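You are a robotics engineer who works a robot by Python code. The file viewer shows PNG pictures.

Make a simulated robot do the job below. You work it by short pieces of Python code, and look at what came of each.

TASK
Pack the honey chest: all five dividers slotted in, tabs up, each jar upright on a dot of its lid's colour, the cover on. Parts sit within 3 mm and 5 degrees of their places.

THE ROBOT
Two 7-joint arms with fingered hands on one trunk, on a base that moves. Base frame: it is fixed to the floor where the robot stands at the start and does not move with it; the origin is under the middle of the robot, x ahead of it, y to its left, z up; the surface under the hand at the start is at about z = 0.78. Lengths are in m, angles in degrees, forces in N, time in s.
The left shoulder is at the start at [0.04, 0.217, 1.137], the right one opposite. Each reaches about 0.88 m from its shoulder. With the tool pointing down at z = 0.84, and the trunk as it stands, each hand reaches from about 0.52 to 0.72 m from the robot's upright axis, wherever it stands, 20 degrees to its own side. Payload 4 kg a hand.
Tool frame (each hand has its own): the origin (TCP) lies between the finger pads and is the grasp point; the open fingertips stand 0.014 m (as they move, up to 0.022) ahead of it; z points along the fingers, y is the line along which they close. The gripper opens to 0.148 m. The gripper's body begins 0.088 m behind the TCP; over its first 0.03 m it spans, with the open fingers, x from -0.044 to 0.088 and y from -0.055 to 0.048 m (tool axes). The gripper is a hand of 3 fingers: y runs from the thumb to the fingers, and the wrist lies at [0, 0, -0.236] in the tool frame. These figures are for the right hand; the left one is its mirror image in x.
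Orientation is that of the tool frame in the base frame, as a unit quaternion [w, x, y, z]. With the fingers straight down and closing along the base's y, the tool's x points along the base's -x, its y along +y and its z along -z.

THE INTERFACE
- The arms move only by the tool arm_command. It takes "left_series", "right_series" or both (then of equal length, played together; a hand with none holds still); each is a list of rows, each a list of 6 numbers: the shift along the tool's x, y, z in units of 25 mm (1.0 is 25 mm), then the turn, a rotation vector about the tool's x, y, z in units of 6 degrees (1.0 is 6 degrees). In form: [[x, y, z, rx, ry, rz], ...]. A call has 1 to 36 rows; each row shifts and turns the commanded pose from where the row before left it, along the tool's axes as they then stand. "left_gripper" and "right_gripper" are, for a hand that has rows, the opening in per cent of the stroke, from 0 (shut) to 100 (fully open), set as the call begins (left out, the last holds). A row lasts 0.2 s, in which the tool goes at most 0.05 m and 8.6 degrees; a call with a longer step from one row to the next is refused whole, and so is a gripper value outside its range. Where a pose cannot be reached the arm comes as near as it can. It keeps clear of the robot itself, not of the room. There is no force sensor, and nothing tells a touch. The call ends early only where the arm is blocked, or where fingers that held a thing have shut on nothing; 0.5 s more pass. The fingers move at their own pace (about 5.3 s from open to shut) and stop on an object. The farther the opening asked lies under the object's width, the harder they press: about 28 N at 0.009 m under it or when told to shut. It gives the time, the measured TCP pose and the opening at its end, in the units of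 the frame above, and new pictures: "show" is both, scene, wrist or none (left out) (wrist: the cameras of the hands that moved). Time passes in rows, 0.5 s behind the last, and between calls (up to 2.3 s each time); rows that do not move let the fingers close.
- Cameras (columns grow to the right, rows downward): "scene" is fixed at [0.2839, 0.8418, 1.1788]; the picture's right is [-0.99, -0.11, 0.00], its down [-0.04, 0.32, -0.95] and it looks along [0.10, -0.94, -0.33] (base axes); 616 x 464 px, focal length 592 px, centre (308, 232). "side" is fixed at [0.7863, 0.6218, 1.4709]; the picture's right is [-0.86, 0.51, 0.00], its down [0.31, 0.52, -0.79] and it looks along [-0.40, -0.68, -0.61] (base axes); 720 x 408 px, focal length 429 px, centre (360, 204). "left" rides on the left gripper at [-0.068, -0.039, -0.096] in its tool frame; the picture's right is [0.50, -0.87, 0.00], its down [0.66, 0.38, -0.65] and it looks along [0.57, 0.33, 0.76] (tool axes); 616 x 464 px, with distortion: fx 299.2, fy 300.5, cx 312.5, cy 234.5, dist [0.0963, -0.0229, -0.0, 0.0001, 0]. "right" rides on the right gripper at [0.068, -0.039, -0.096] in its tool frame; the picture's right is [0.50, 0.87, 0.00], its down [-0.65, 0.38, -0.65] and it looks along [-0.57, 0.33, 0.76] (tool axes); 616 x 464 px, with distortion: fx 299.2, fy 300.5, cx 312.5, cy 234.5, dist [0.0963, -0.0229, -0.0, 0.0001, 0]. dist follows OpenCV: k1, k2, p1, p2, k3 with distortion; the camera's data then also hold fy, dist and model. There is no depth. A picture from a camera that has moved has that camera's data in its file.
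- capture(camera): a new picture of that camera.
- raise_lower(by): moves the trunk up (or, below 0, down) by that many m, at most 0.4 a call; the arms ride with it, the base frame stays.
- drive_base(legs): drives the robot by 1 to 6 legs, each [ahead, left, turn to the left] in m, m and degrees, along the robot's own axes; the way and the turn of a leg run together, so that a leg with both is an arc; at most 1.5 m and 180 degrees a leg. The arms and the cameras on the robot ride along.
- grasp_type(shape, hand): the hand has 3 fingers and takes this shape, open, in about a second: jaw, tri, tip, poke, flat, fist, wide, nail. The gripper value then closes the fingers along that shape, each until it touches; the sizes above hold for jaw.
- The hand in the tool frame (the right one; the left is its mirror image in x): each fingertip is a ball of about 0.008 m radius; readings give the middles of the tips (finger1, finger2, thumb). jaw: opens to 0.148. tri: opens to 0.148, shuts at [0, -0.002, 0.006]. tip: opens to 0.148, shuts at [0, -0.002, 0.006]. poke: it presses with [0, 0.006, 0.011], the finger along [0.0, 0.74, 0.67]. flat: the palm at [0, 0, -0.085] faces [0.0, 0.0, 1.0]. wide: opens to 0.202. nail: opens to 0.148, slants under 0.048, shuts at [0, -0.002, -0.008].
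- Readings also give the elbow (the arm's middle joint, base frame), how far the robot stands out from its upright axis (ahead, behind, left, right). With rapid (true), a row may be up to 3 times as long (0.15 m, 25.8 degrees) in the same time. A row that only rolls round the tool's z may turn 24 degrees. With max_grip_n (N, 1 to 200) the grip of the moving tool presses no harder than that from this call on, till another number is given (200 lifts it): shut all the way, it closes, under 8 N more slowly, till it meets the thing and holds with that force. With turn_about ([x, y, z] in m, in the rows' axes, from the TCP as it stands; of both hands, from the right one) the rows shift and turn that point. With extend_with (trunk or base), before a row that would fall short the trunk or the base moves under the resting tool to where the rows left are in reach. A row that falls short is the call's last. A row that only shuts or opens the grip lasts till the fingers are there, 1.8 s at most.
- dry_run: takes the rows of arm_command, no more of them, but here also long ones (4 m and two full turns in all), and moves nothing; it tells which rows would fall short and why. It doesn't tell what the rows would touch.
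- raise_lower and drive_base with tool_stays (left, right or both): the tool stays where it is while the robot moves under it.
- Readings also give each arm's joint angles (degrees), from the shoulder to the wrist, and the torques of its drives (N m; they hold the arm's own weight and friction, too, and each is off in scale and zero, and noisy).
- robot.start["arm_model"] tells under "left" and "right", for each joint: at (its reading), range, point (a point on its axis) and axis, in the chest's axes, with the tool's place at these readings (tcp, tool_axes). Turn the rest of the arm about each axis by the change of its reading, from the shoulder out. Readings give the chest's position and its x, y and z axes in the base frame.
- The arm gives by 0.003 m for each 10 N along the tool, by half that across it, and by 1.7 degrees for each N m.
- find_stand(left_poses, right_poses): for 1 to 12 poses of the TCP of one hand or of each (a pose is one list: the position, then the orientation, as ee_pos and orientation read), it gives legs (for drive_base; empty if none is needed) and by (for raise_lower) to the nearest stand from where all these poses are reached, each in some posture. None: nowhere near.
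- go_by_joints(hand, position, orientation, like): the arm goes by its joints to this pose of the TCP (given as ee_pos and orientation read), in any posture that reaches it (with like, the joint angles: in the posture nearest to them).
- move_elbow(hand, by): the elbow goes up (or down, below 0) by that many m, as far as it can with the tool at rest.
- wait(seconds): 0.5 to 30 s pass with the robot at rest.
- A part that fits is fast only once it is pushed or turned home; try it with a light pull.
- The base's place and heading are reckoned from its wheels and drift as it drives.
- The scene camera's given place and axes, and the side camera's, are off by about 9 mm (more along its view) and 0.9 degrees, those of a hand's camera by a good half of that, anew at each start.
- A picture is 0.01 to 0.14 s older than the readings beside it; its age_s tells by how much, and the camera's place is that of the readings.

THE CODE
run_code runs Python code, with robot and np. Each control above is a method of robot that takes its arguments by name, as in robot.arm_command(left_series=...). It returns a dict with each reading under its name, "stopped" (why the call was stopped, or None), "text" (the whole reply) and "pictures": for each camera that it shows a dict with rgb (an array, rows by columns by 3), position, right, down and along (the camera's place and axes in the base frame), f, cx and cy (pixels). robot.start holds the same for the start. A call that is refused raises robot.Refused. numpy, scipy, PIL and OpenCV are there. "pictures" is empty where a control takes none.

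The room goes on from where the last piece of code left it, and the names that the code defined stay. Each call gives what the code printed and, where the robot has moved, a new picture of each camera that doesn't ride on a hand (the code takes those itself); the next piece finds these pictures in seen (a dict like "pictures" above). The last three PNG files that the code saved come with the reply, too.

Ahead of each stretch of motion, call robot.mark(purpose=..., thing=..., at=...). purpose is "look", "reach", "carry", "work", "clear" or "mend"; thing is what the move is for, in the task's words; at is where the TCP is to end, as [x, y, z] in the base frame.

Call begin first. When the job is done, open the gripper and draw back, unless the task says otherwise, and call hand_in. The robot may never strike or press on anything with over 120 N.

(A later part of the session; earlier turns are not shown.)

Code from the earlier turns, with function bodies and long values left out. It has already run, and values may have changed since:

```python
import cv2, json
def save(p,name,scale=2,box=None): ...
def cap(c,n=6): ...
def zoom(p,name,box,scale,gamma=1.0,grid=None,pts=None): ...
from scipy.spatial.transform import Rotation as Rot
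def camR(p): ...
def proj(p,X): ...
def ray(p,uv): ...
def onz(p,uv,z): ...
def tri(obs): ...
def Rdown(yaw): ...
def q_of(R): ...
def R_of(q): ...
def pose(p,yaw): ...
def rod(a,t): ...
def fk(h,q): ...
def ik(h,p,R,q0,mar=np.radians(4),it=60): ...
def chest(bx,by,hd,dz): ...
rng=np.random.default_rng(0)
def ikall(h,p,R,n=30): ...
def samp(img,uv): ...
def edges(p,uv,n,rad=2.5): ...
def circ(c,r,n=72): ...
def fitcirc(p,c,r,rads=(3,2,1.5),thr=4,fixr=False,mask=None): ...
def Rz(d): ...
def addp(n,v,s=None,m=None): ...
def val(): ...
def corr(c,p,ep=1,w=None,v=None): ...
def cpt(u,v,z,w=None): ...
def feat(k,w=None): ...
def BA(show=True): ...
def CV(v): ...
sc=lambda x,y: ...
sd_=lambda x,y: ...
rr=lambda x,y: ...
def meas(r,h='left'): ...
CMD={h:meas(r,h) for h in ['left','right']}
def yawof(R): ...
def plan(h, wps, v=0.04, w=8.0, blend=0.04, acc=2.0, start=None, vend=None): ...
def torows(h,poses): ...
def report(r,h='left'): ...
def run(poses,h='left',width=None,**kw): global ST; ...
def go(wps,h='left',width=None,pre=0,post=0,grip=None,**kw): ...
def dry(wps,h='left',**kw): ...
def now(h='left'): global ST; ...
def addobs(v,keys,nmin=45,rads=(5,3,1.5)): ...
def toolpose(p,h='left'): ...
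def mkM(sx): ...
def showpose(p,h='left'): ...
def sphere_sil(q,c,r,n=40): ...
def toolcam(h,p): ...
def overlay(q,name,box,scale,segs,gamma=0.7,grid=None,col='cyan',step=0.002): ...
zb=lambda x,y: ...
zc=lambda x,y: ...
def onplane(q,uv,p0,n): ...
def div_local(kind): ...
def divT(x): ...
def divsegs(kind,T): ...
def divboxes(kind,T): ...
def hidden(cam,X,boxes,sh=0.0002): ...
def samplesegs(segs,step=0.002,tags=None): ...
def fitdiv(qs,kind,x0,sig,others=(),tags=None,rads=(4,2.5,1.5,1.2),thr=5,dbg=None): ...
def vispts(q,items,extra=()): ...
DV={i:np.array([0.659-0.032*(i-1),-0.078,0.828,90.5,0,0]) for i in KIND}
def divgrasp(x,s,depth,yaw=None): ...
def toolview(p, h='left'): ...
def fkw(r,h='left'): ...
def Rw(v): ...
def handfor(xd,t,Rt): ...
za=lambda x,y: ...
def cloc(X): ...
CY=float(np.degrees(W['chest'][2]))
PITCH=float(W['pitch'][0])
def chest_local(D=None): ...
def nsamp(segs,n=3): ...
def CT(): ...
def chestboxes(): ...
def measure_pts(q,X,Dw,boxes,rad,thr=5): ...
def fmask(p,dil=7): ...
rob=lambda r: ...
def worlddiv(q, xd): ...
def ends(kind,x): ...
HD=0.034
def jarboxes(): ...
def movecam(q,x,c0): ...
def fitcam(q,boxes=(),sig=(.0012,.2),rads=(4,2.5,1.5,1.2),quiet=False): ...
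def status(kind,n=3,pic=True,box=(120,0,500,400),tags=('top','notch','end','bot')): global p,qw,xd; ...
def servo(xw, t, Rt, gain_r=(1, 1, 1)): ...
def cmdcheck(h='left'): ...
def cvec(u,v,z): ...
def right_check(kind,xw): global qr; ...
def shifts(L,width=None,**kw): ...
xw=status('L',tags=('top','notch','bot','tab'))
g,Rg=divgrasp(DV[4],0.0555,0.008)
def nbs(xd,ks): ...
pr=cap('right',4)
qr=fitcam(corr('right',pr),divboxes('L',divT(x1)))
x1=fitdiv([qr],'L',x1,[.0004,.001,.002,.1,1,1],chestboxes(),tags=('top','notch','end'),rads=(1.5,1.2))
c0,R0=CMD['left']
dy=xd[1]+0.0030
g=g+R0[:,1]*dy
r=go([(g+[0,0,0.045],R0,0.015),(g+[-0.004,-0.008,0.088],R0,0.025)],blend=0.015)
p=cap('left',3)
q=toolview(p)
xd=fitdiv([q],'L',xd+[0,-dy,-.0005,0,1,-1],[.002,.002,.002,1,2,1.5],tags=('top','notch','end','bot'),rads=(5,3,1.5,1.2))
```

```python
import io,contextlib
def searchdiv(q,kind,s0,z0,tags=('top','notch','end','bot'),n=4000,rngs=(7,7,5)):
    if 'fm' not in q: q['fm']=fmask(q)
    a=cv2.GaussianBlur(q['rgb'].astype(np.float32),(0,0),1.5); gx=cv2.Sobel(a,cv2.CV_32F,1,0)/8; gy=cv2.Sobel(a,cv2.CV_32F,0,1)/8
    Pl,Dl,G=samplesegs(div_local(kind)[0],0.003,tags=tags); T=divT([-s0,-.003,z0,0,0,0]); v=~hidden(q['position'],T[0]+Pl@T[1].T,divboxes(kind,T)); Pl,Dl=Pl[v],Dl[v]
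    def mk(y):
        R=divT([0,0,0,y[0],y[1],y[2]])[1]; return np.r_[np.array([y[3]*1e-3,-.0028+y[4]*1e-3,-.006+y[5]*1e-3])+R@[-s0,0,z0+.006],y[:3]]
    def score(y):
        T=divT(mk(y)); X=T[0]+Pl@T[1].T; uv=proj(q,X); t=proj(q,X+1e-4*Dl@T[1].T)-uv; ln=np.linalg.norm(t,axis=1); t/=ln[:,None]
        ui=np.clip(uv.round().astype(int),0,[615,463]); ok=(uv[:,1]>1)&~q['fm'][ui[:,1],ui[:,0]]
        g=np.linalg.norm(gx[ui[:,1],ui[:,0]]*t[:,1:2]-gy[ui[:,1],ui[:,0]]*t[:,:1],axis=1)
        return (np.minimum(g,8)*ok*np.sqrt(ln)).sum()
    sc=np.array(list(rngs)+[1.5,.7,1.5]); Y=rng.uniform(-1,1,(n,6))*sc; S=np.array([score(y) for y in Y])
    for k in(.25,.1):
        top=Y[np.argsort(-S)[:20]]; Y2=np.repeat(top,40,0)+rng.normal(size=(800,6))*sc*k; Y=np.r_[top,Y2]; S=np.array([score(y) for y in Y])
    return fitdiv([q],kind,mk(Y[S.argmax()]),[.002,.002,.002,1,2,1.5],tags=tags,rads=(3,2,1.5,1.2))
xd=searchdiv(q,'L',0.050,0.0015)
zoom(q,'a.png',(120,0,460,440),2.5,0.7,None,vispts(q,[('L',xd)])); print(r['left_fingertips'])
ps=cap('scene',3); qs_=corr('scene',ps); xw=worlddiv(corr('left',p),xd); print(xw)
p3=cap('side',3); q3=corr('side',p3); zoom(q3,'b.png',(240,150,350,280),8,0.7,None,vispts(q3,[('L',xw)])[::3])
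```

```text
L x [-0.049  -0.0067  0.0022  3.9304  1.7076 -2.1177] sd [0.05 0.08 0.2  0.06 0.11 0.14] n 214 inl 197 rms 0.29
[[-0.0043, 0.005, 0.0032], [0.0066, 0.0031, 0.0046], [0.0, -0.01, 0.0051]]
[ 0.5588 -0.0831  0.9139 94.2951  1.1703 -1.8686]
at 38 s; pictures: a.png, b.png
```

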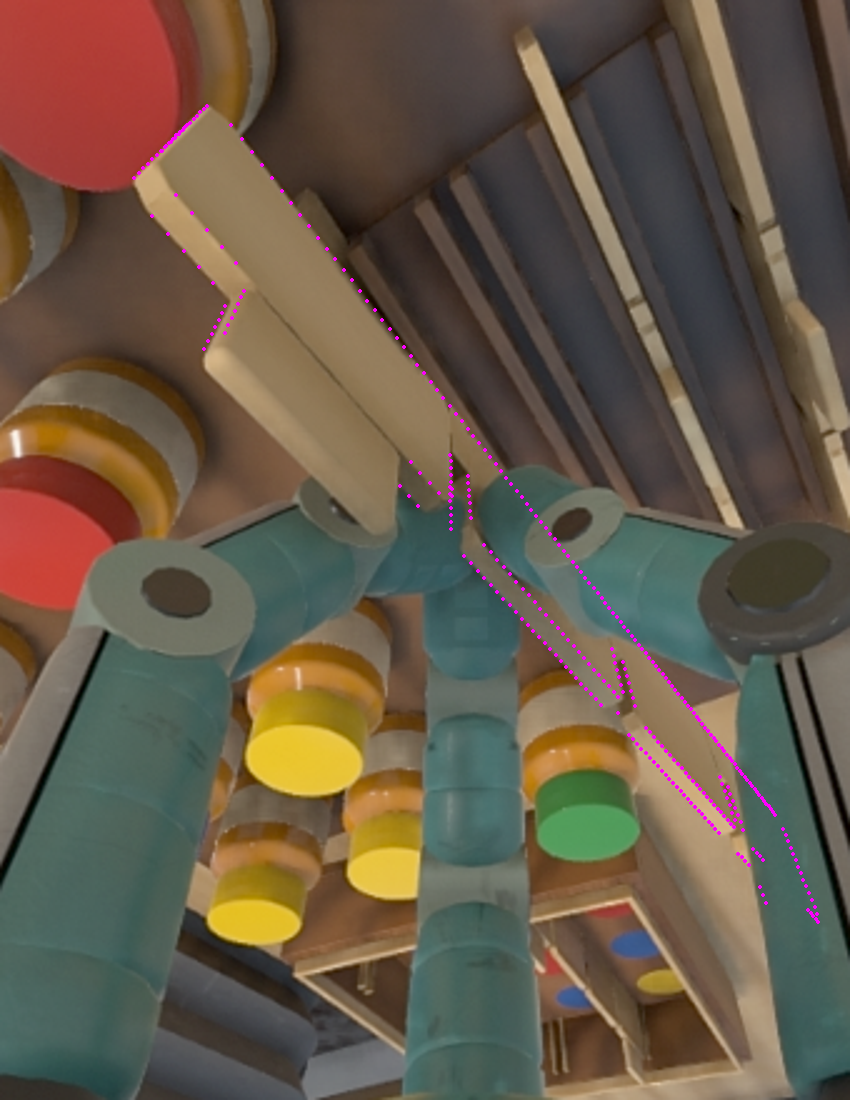

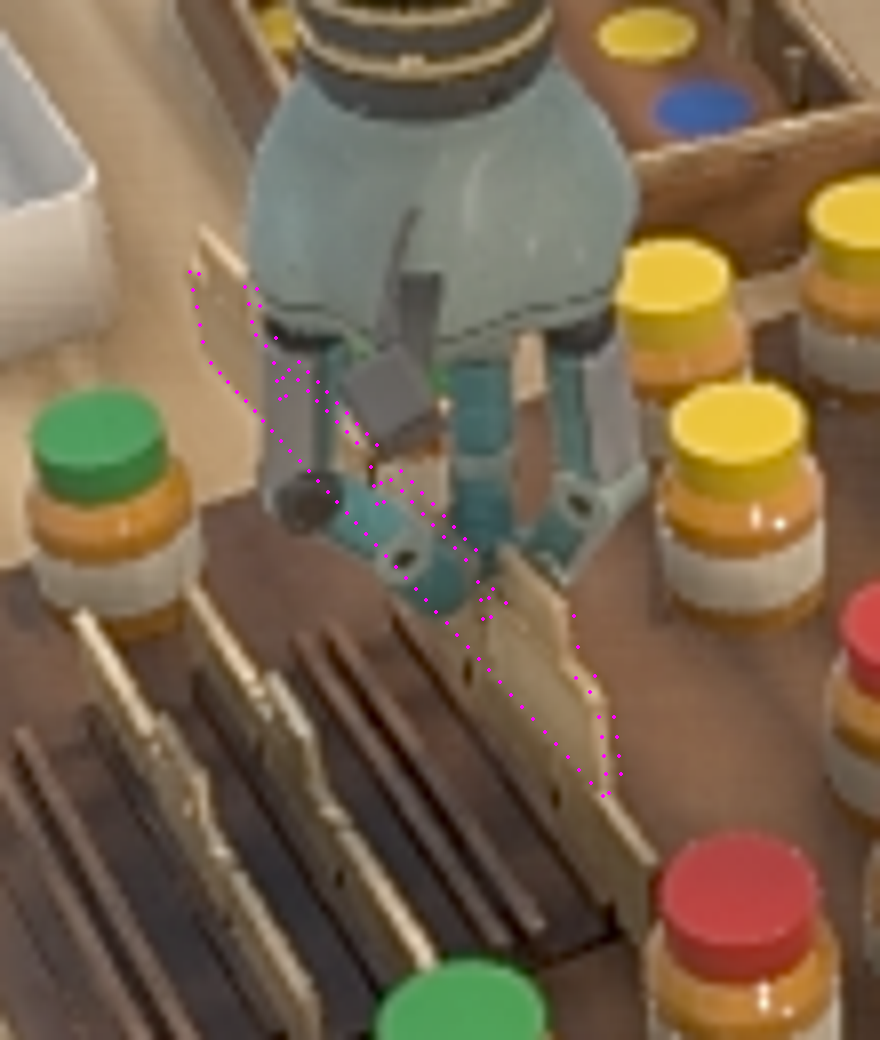

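```python
Rt=Rot.from_euler('ZYX',[CY+90,-1.0,0],degrees=True).as_matrix()
hp,hR=handfor(xd,cpt(-PITCH/2,0,0.845+HD),Rt); print(hp,hR[:,2])
def slerp(Ra,Rb,t): return Rot.from_rotvec(Rot.from_matrix(Rb@Ra.T).as_rotvec()*t).as_matrix()@Ra
wps=[(np.r_[hp[:2],0.918],hR),(hp,hR,0.015)]
dry(wps,blend=0.03)
r=go(wps,blend=0.03)
xw=status('L',box=(60,0,500,400)); x2=right_check('L',xw)
zoom(qr,'b.png',(400,100,580,300),5,0.7)
```

```text
[ 0.3482 -0.3662  0.8758] [ 0.0276 -0.0225 -0.9994]
14 rows: every row is in reach
left fingertips at the last pose, as now bent (base frame): [[0.344, -0.361, 0.871], [0.343, -0.372, 0.871], [0.358, -0.368, 0.87]]
t 42.6 pos [ 0.349  -0.3681  0.8739] err mm [ 0.8 -1.9 -1.9] deg [-0.49 -0.22 -0.07] w 0.0059 stop None
   q [88.9, 9.0, -94.7, 114.4, -127.3, 102.3, 64.1] tq [16.87, -0.87, 5.66, -0.91, -0.39, 0.02, -0.06] trunk 1.1401
tool [ 0.3482 -0.3678  0.874 ] err [ 0.1 -1.6 -1.8] [-0.35 -0.14 -0.09]
L x [-0.0493 -0.0067  0.0024  4.4243  0.4399 -2.7083] sd [0.07 0.16 0.38 0.11 0.28 0.23] n 70 inl 39 rms 0.52
cam shift mm [-0.14 -0.9   0.02] deg [ 0.02  0.04 -0.01] n 436 inl 417 rms 0.26
top [[-29.6, -123.8, 875.1], [-31.3, 118.4, 880.4]]
bot [[-28.7, -123.1, 841.1], [-30.5, 119.1, 846.4]]
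cam shift mm [-0.16  0.83  0.32] deg [ 0.11  0.08 -0.02] n 402 inl 392 rms 0.23
L x [ 0.3461 -0.4183  0.8776 84.454  -1.3685 -1.3159] sd [0.16 0.07 0.4  0.1  0.28 0.23] n 69 inl 43 rms 0.53
top [[-29.3, -123.8, 874.8], [-31.4, 118.3, 880.3]]
bot [[-28.5, -123.1, 840.8], [-30.6, 119.1, 846.4]]
at 43 s; pictures: scene, side, a.png, b.png
```

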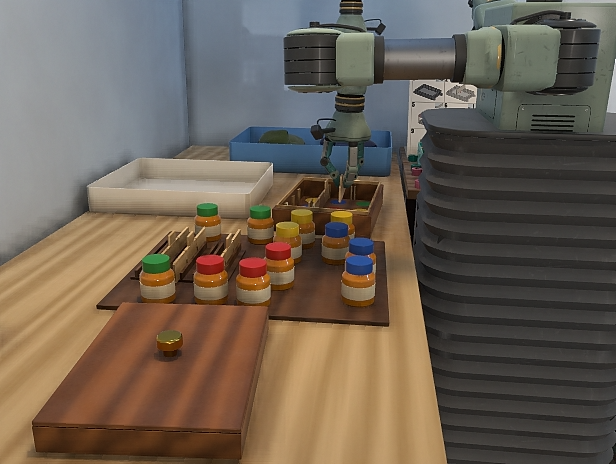

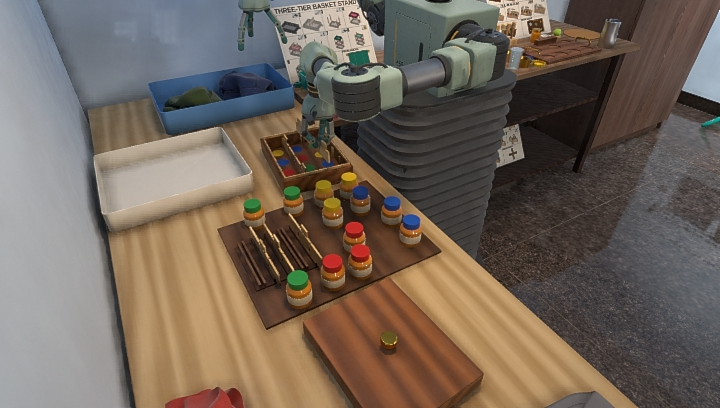

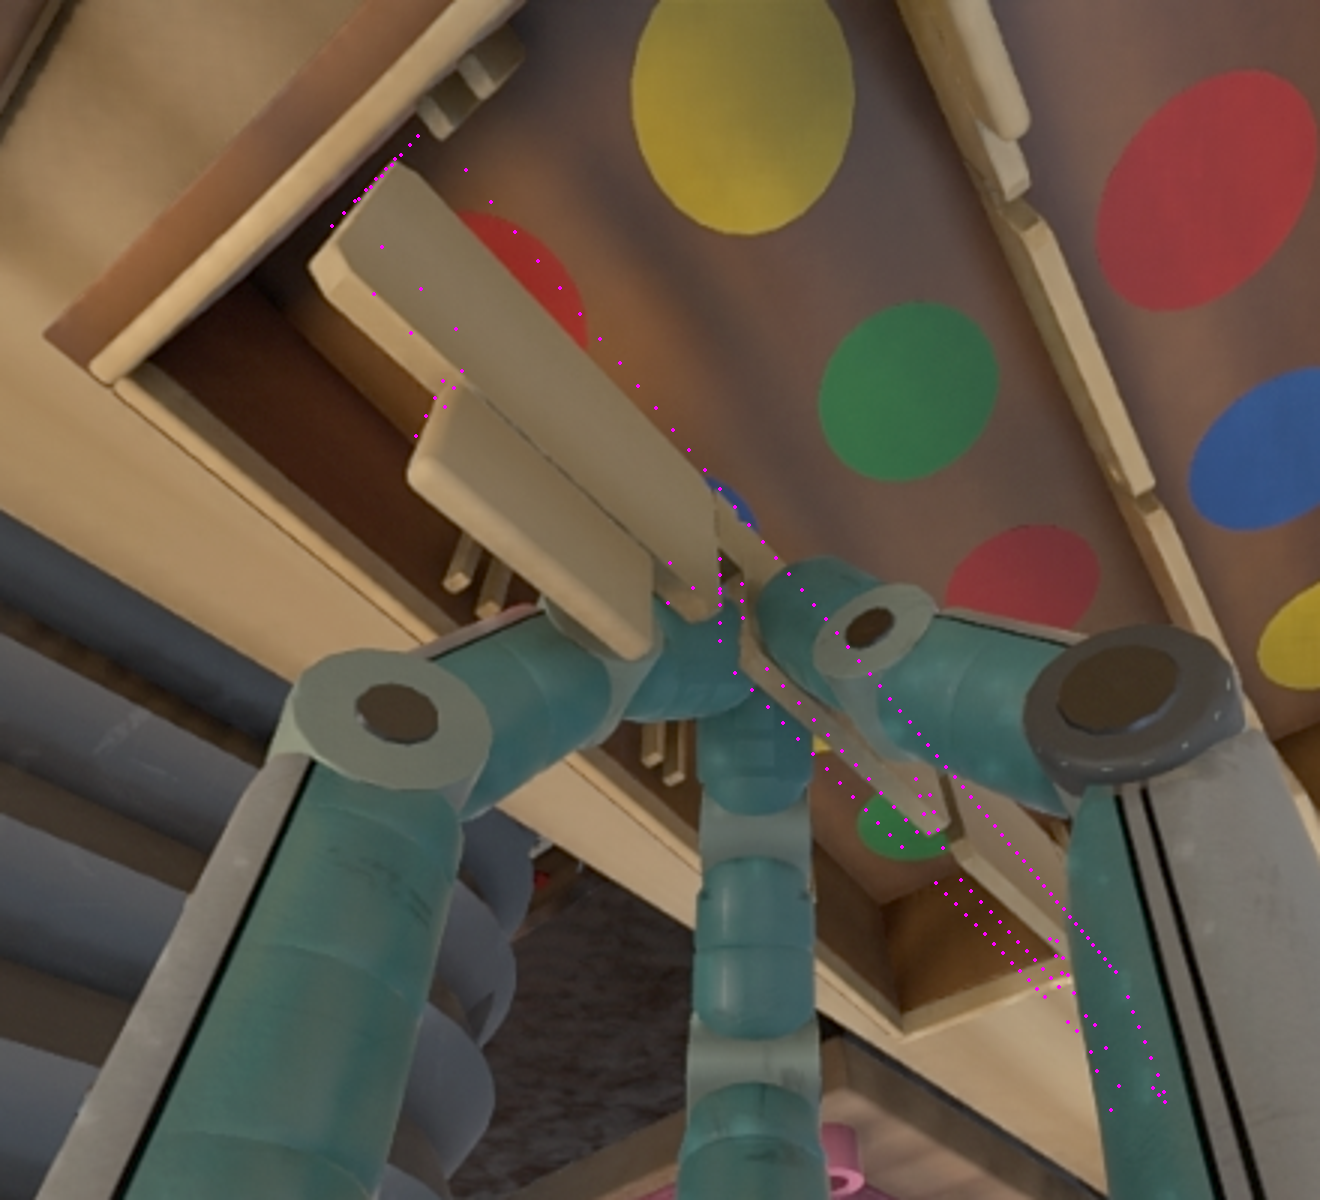

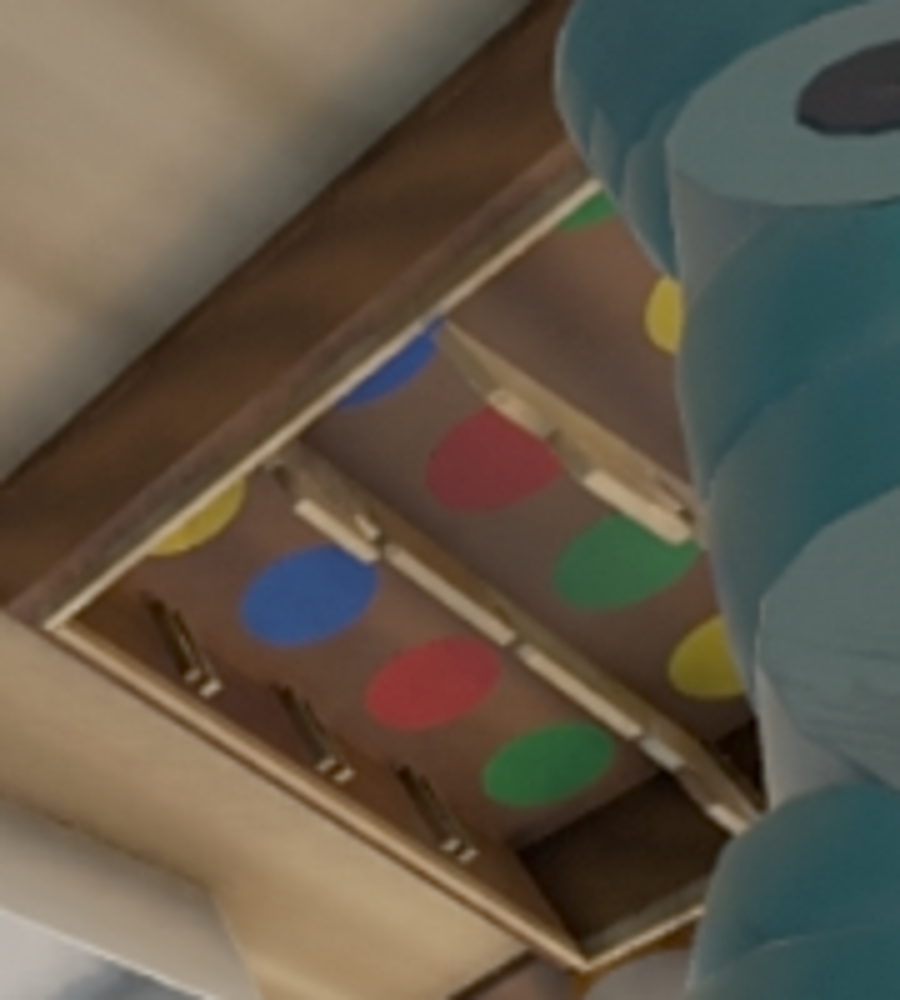

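```python
q=toolview(p); xd=searchdiv(q,'L',0.0495,0.003,rngs=(13,7,6),n=8000)
xw=status('L',box=(60,0,500,400)); x2=right_check('L',xw); print(r['left_fingertips'])
zoom(qr,'b.png',(400,100,580,300),5,0.7,None,vispts(qr,[('L',x2)]))
```

```text
L x [-0.0492 -0.0114  0.0006  8.4813  2.0227 -3.8658] sd [0.06 0.1  0.22 0.08 0.12 0.16] n 168 inl 159 rms 0.21
tool [ 0.3482 -0.3678  0.874 ] err [ 0.1 -1.6 -1.8] [-0.35 -0.14 -0.09]
L x [-0.0492 -0.0113  0.0006  8.4512  2.036  -3.9221] sd [0.06 0.1  0.22 0.08 0.12 0.16] n 166 inl 159 rms 0.22
cam shift mm [-0.16 -0.92  0.02] deg [ 0.03  0.03 -0.01] n 454 inl 436 rms 0.25
top [[-16.3, -123.7, 871.1], [-35.2, 117.6, 881.0]]
bot [[-16.6, -122.3, 837.1], [-35.5, 119.0, 847.1]]
cam shift mm [-0.28  0.74  0.65] deg [ 0.08  0.07 -0.02] n 386 inl 383 rms 0.20
L x [ 0.3506 -0.4191  0.876  88.4468  0.3053 -2.3688] sd [0.07 0.04 0.17 0.04 0.11 0.09] n 252 inl 238 rms 0.24
top [[-16.3, -123.7, 871.0], [-35.2, 117.6, 881.1]]
bot [[-16.6, -122.3, 837.1], [-35.5, 119.0, 847.1]]
[[-0.0035, 0.0039, 0.0032], [0.007, 0.0031, 0.0054], [0.0, -0.01, 0.0051]]
at 43 s; pictures: a.png, b.png
```

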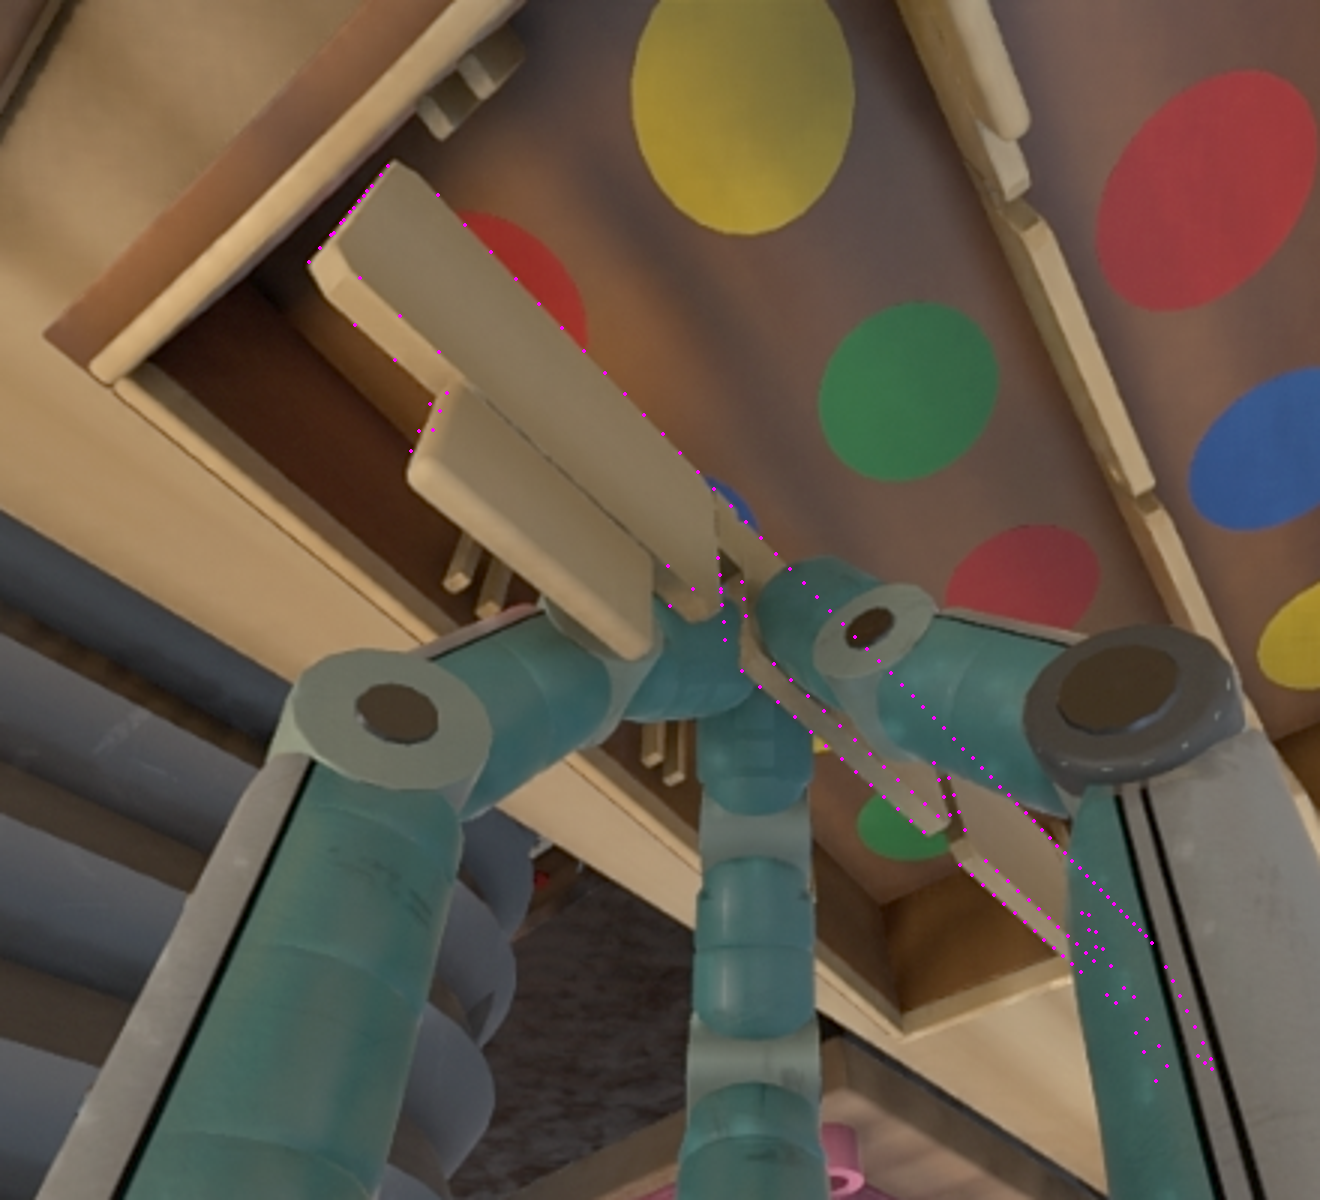

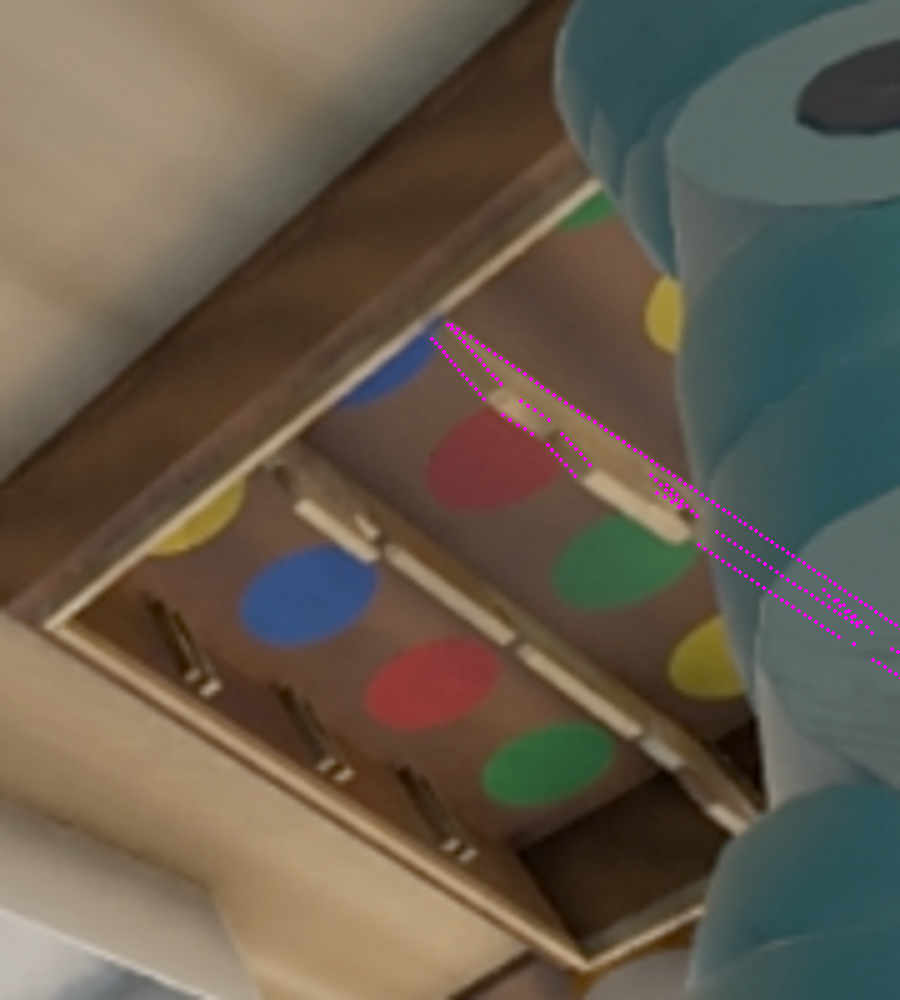

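```python
def aim(xw,u,v,dz,yaw,kind='L'):
    # yaw and shift only; (u,v): wanted place of the lower edge's middle, mm
    t0,R0=divT(xw); b0=t0+R0@[0,0,-HD]; dR=Rz((yaw-xw[3]+180)%360-180)
    b1=cpt(u*1e-3,v*1e-3,b0[2]+dz*1e-3); return b1+dR@(CMD['left'][0]-b0),dR@CMD['left'][1]
hp,hR=aim(x2,-30.6,0.4,-8,CY+90-0.3)
c0,R0=CMD['left']
r=run([((c0+hp)/2+[0,0,0.0045],slerp(R0,hR,.5)),(hp+[0,0,0.008],hR),(hp+[0,0,0.004],hR),(hp,hR)])
xw=status('L',box=(60,0,500,400)); x2=right_check('L',xw)
```

```text
t 43.8 pos [ 0.3487 -0.365   0.867 ] err mm [ 0.5 -1.3 -0.8] deg [-0.28 -0.27 -0.02] w 0.006 stop None
   q [88.9, 9.5, -95.9, 114.8, -127.3, 100.9, 60.0] tq [16.06, -1.25, 5.3, -1.26, -0.44, -0.1, -0.03] trunk 1.1401
tool [ 0.3486 -0.3646  0.867 ] err [ 0.4 -0.9 -0.7] [-0.19 -0.41  0.04]
L x [-0.0496 -0.0111 -0.0002  8.2723  1.6841 -4.0442] sd [0.06 0.11 0.22 0.09 0.12 0.17] n 169 inl 161 rms 0.25
cam shift mm [-0.3  -0.01  0.45] deg [ 0.01  0.09 -0.09] n 359 inl 350 rms 0.23
top [[-31.3, -120.8, 863.0], [-29.5, 121.2, 874.3]]
bot [[-31.1, -119.2, 829.1], [-29.4, 122.8, 840.3]]
cam shift mm [-0.03  0.85  0.39] deg [ 0.1   0.08 -0.01] n 409 inl 406 rms 0.21
L x [ 0.3463 -0.4154  0.8686 83.5222 -0.2756 -2.7421] sd [0.07 0.04 0.18 0.04 0.11 0.1 ] n 236 inl 228 rms 0.23
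top [[-31.4, -120.8, 862.8], [-29.5, 121.2, 874.4]]
bot [[-31.2, -119.2, 828.8], [-29.3, 122.8, 840.4]]
at 44 s; pictures: scene, side, a.png
```

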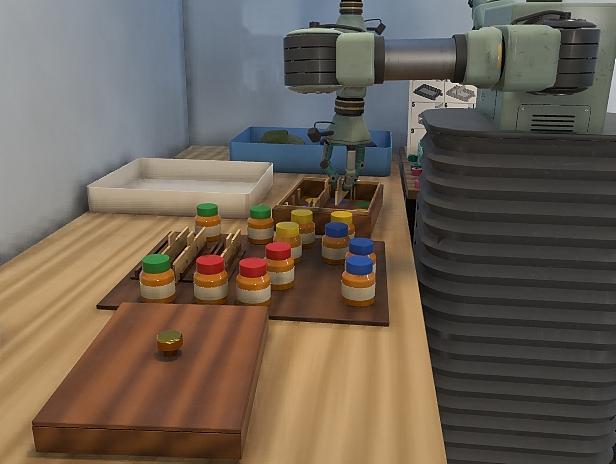

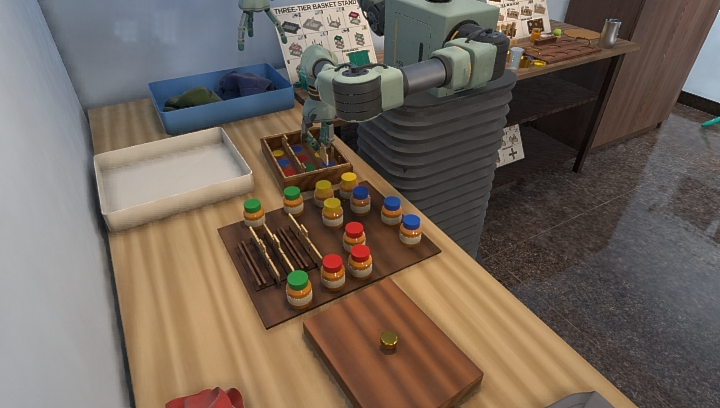

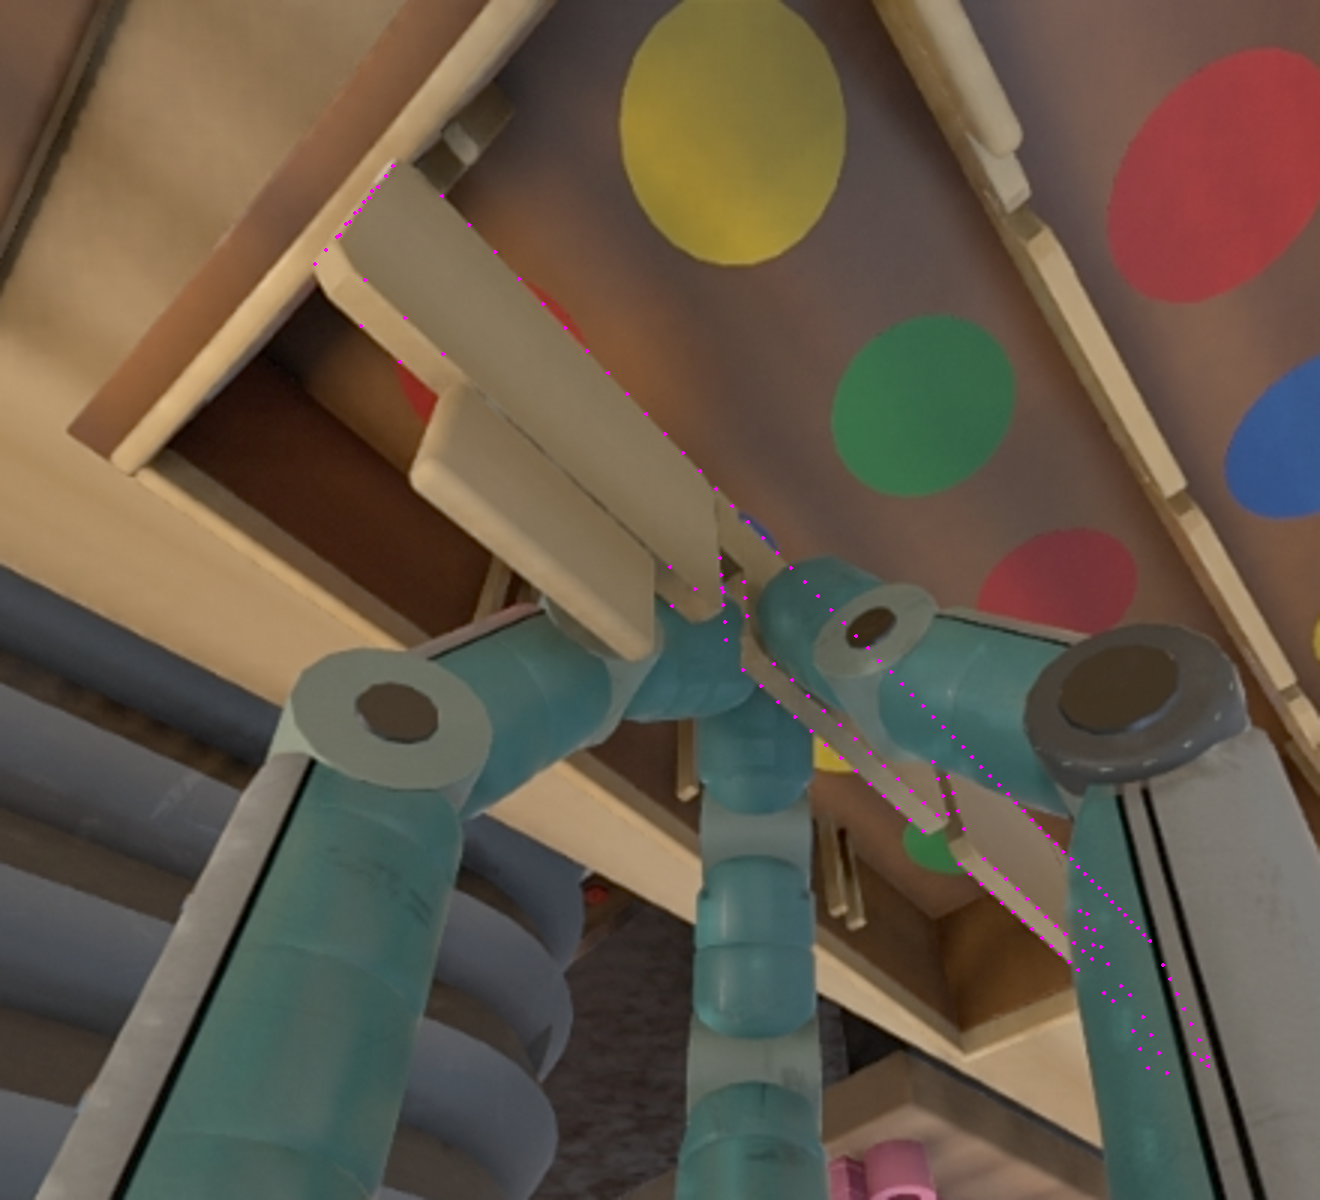

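```python
hp,hR=aim(x2,-30.6,0.3,-3.5,CY+90+0.03)
r=run([(hp+[0,0,0.003],hR),(hp,hR)])
xw=status('L',box=(60,0,500,400)); x2=right_check('L',xw)
```

```text
t 44.6 pos [ 0.3466 -0.365   0.8649] err mm [-0.7  0.1  0.6] deg [-0.12 -0.29  0.08] w 0.0057 stop None
   q [88.5, 9.2, -96.2, 114.7, -127.7, 100.9, 60.7] tq [16.0, -1.25, 5.53, -0.83, -0.4, -0.05, -0.05] trunk 1.1401
tool [ 0.3466 -0.3642  0.8638] err [-0.7  1.  -0.5] [-0.02 -0.31  0.05]
L x [-0.0494 -0.0109 -0.0003  7.7864  1.8822 -4.7088] sd [0.07 0.11 0.24 0.1  0.13 0.2 ] n 168 inl 154 rms 0.30
cam shift mm [ 0.66 -1.72 -0.19] deg [-0.08 -0.01 -0.12] n 355 inl 337 rms 0.24
top [[-32.0, -121.8, 857.4], [-30.2, 120.0, 871.8]]
bot [[-31.9, -119.8, 823.4], [-30.1, 122.0, 837.8]]
cam shift mm [-0.07  0.77  0.46] deg [ 0.1   0.09 -0.  ] n 407 inl 404 rms 0.20
L x [ 0.3455 -0.4165  0.8645 83.5113 -0.0597 -3.5215] sd [0.08 0.05 0.18 0.04 0.11 0.11] n 221 inl 206 rms 0.24
top [[-32.1, -121.8, 857.1], [-30.1, 119.9, 871.9]]
bot [[-32.0, -119.8, 823.1], [-30.1, 122.0, 838.0]]
at 45 s; pictures: scene, side, a.png
```

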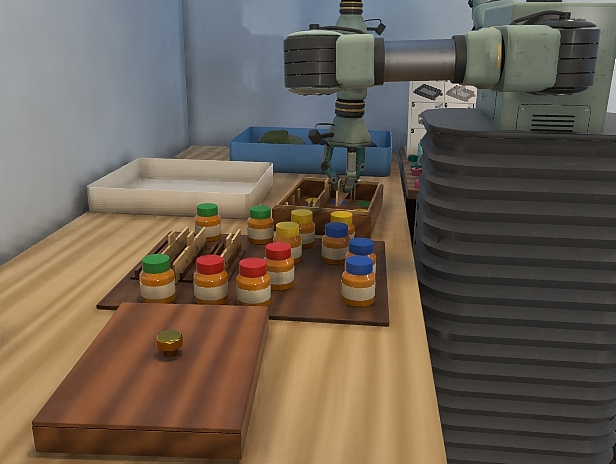

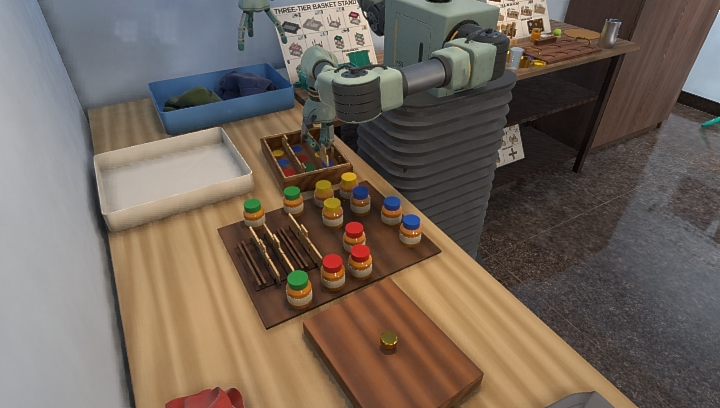

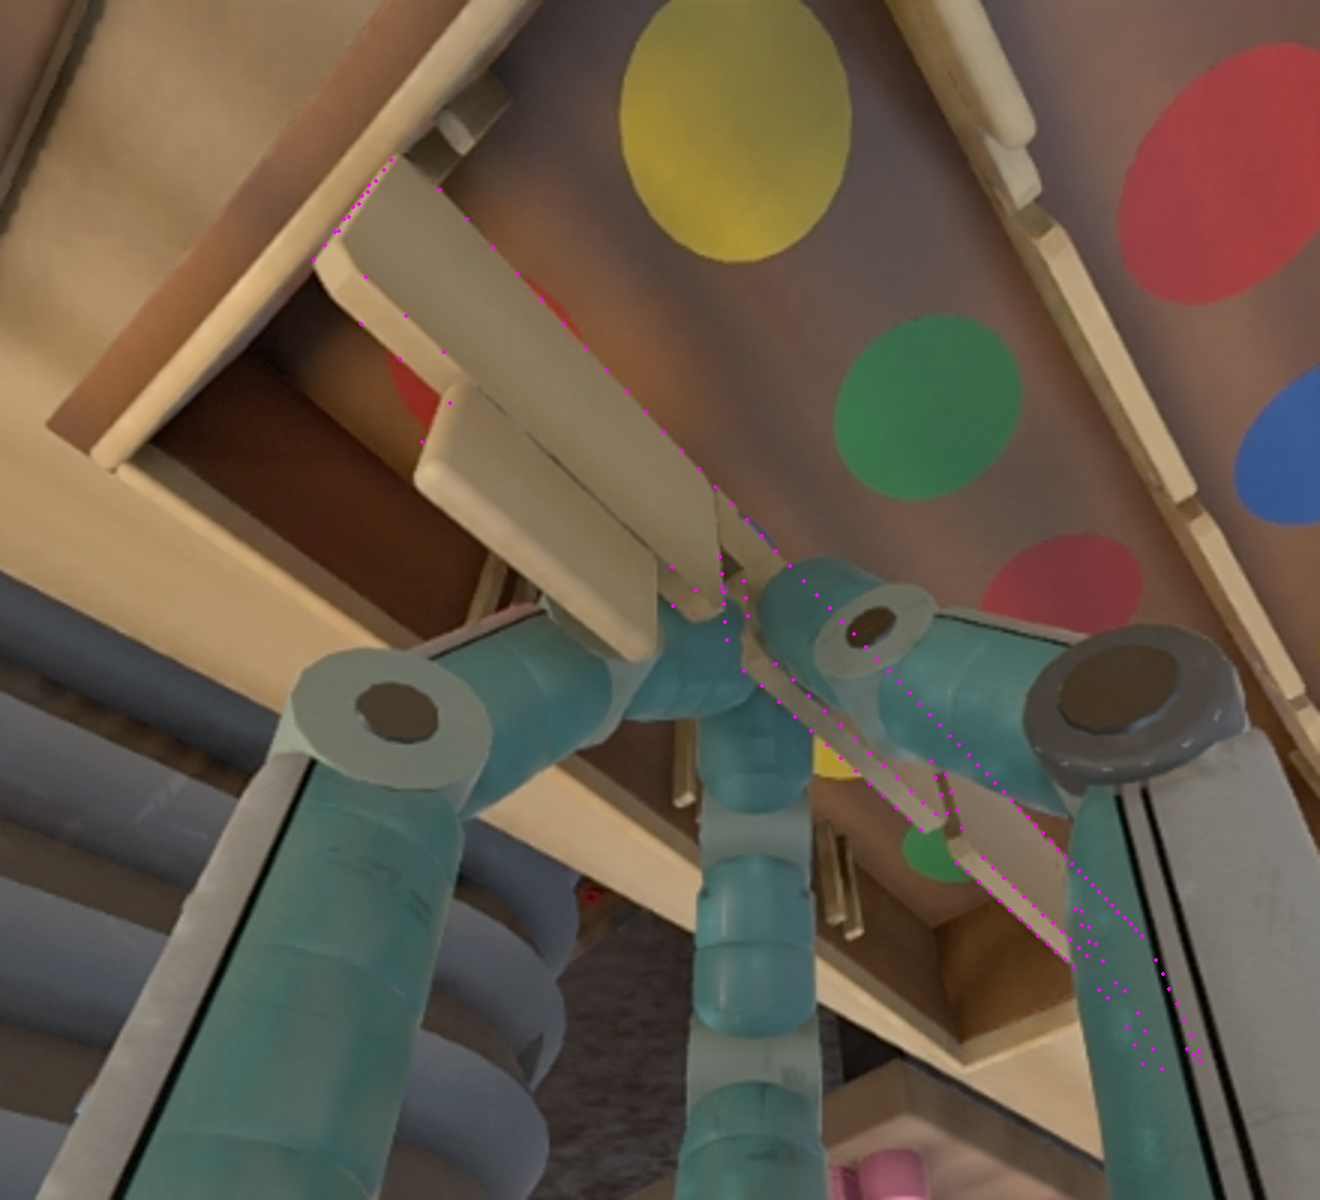

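```python
def moves(L,width=None,**kw):
    c0,R=CMD['left']; return run([(c0+cvec(*x[:3]),Rz(x[3])@R) for x in L],width=width,**kw)
r=moves([(0.1,-0.8,0,0.45),(0.2,-0.9,-1.2,0.7),(0.2,-0.9,-3,0.9),(0.2,-0.9,-6,1.0)])
xw=status('L',box=(60,0,500,400)); x2=right_check('L',xw)
```

```text
t 45.8 pos [ 0.3481 -0.3661  0.8566] err mm [ 0.7 -0.  -1.7] deg [-0.04 -0.21 -0.03] w 0.0056 stop None
   q [87.7, 9.0, -96.7, 114.2, -128.3, 100.6, 61.4] tq [16.61, -0.13, 5.68, -0.36, -0.56, -0.13, 0.04] trunk 1.1401
tool [ 0.3471 -0.3649  0.8565] err [-0.3  1.2 -1.8] [-0.03 -0.28 -0.15]
L x [-0.0495 -0.0106 -0.0005  7.3067  1.7901 -4.9765] sd [0.06 0.1  0.22 0.08 0.12 0.17] n 173 inl 155 rms 0.26
cam shift mm [ 0.6  -1.39  0.25] deg [ 0.07  0.11 -0.05] n 337 inl 328 rms 0.24
top [[-30.1, -122.1, 849.3], [-30.0, 119.6, 865.5]]
bot [[-30.1, -119.8, 815.4], [-30.0, 121.9, 831.5]]
cam shift mm [-0.02  0.75  0.38] deg [ 0.11  0.09 -0.  ] n 407 inl 404 rms 0.20
L x [ 0.3466 -0.4168  0.8576 84.017  -0.0506 -3.6809] sd [0.08 0.05 0.19 0.05 0.11 0.12] n 236 inl 207 rms 0.31
top [[-29.9, -122.1, 849.8], [-30.1, 119.7, 865.4]]
bot [[-29.9, -119.9, 815.9], [-30.1, 121.9, 831.4]]
at 46 s; pictures: scene, side, a.png
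```

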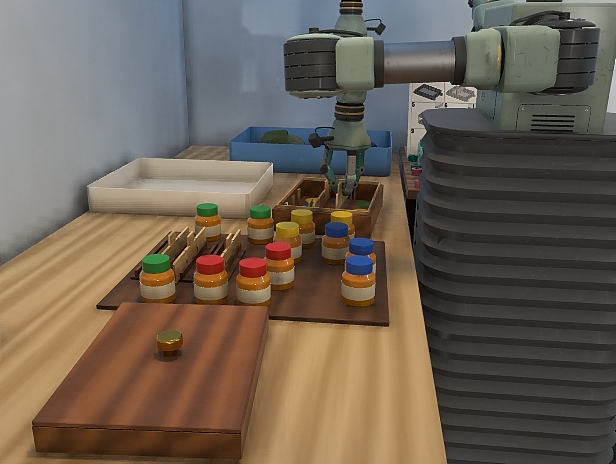

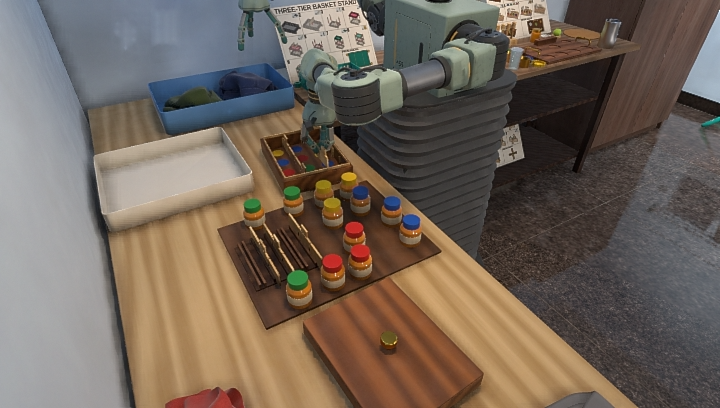

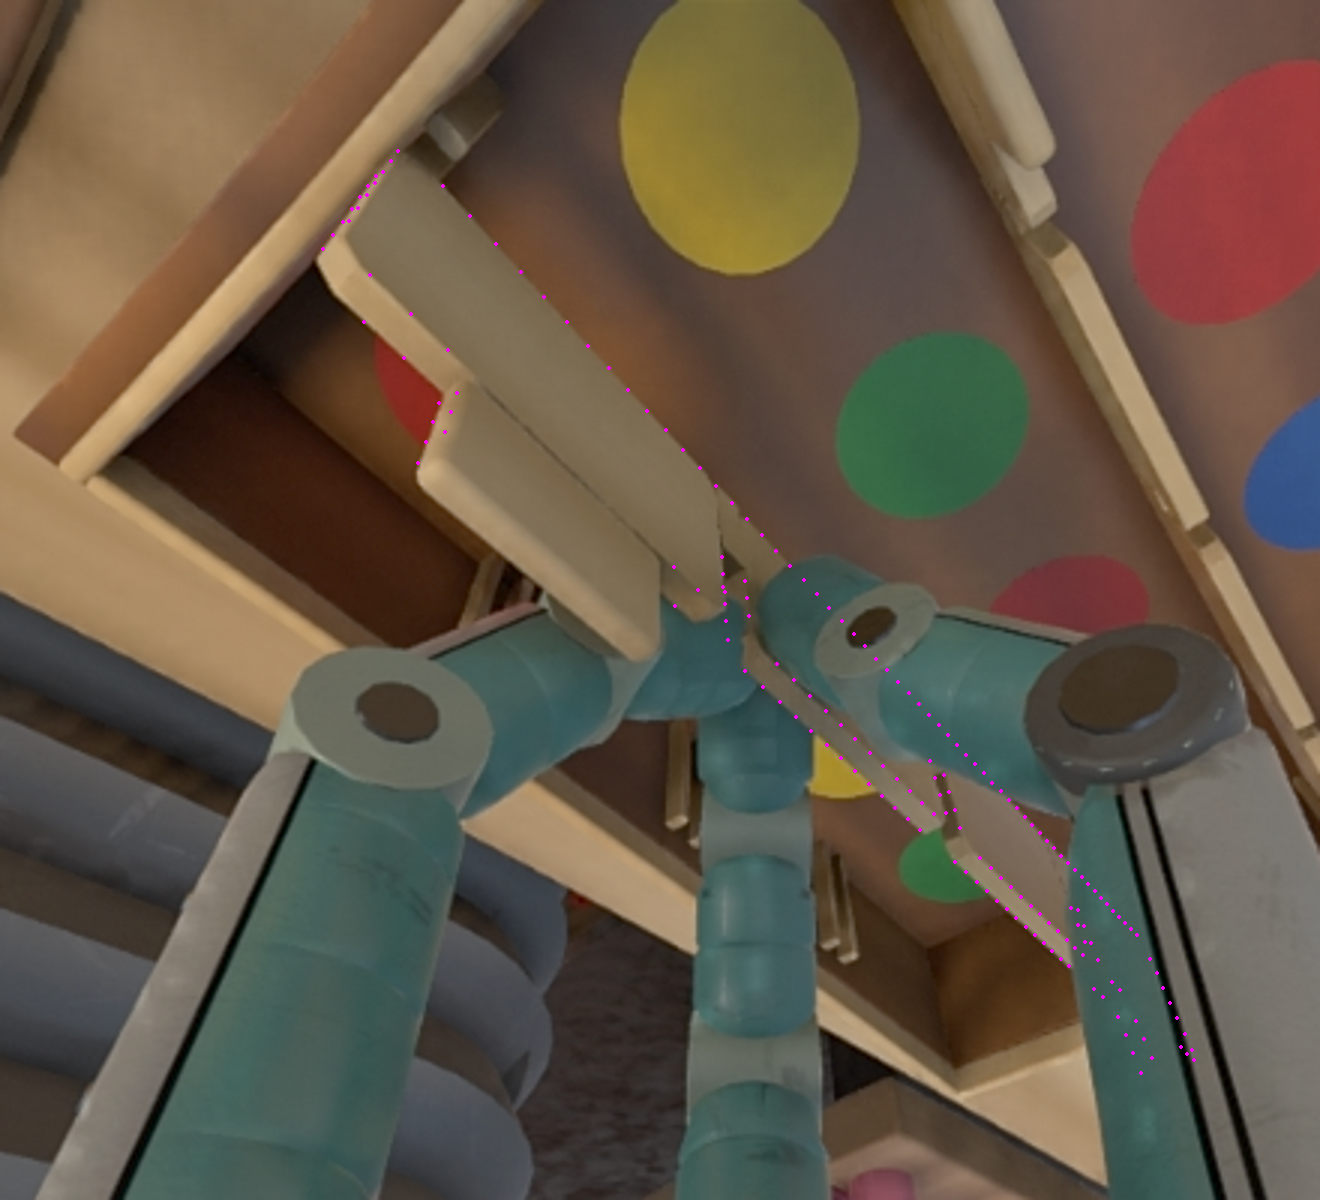

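```python
r=moves([(-0.4,-0.2,-2,0),(-0.4,-0.2,-6,0),(-0.4,-0.2,-9,0),(-0.4,-0.2,-12,0),(-0.4,-0.2,-16,0)])
xw=status('L',box=(60,0,500,400),tags=('top','notch','bot','tab')); x2=right_check('L',xw)
```

```text
t 47.2 pos [ 0.3471 -0.3652  0.841 ] err mm [ 0.1  1.  -1.3] deg [-0.04 -0.21 -0.03] w 0.0057 stop None
   q [86.1, 8.9, -98.0, 113.6, -129.9, 99.6, 61.9] tq [16.61, -1.98, 5.75, -0.5, -0.51, -0.56, -0.01] trunk 1.1401
tool [ 0.349  -0.3651  0.8406] err [ 2.   1.1 -1.7] [ 0.03 -0.29 -0.03]
L x [-0.0494 -0.0105  0.0007  7.4397  1.6092 -3.1655] sd [0.18 0.12 0.27 0.15 0.16 0.32] n 159 inl 151 rms 0.20
cam shift mm [-1.44 -1.17  0.03] deg [ 0.02  0.12 -0.14] n 341 inl 331 rms 0.23
top [[-30.2, -122.2, 838.2], [-30.6, 119.9, 846.7]]
bot [[-30.1, -121.0, 804.2], [-30.5, 121.1, 812.7]]
cam shift mm [-0.25  0.76  0.49] deg [ 0.09  0.07 -0.03] n 408 inl 406 rms 0.19
L x [ 0.3464 -0.4165  0.8429 84.0532 -0.1185 -2.0129] sd [0.07 0.04 0.17 0.05 0.11 0.13] n 238 inl 227 rms 0.25
top [[-30.1, -121.9, 838.6], [-30.4, 120.2, 847.1]]
bot [[-30.0, -120.7, 804.6], [-30.3, 121.4, 813.1]]
at 47 s; pictures: scene, side, a.png
```

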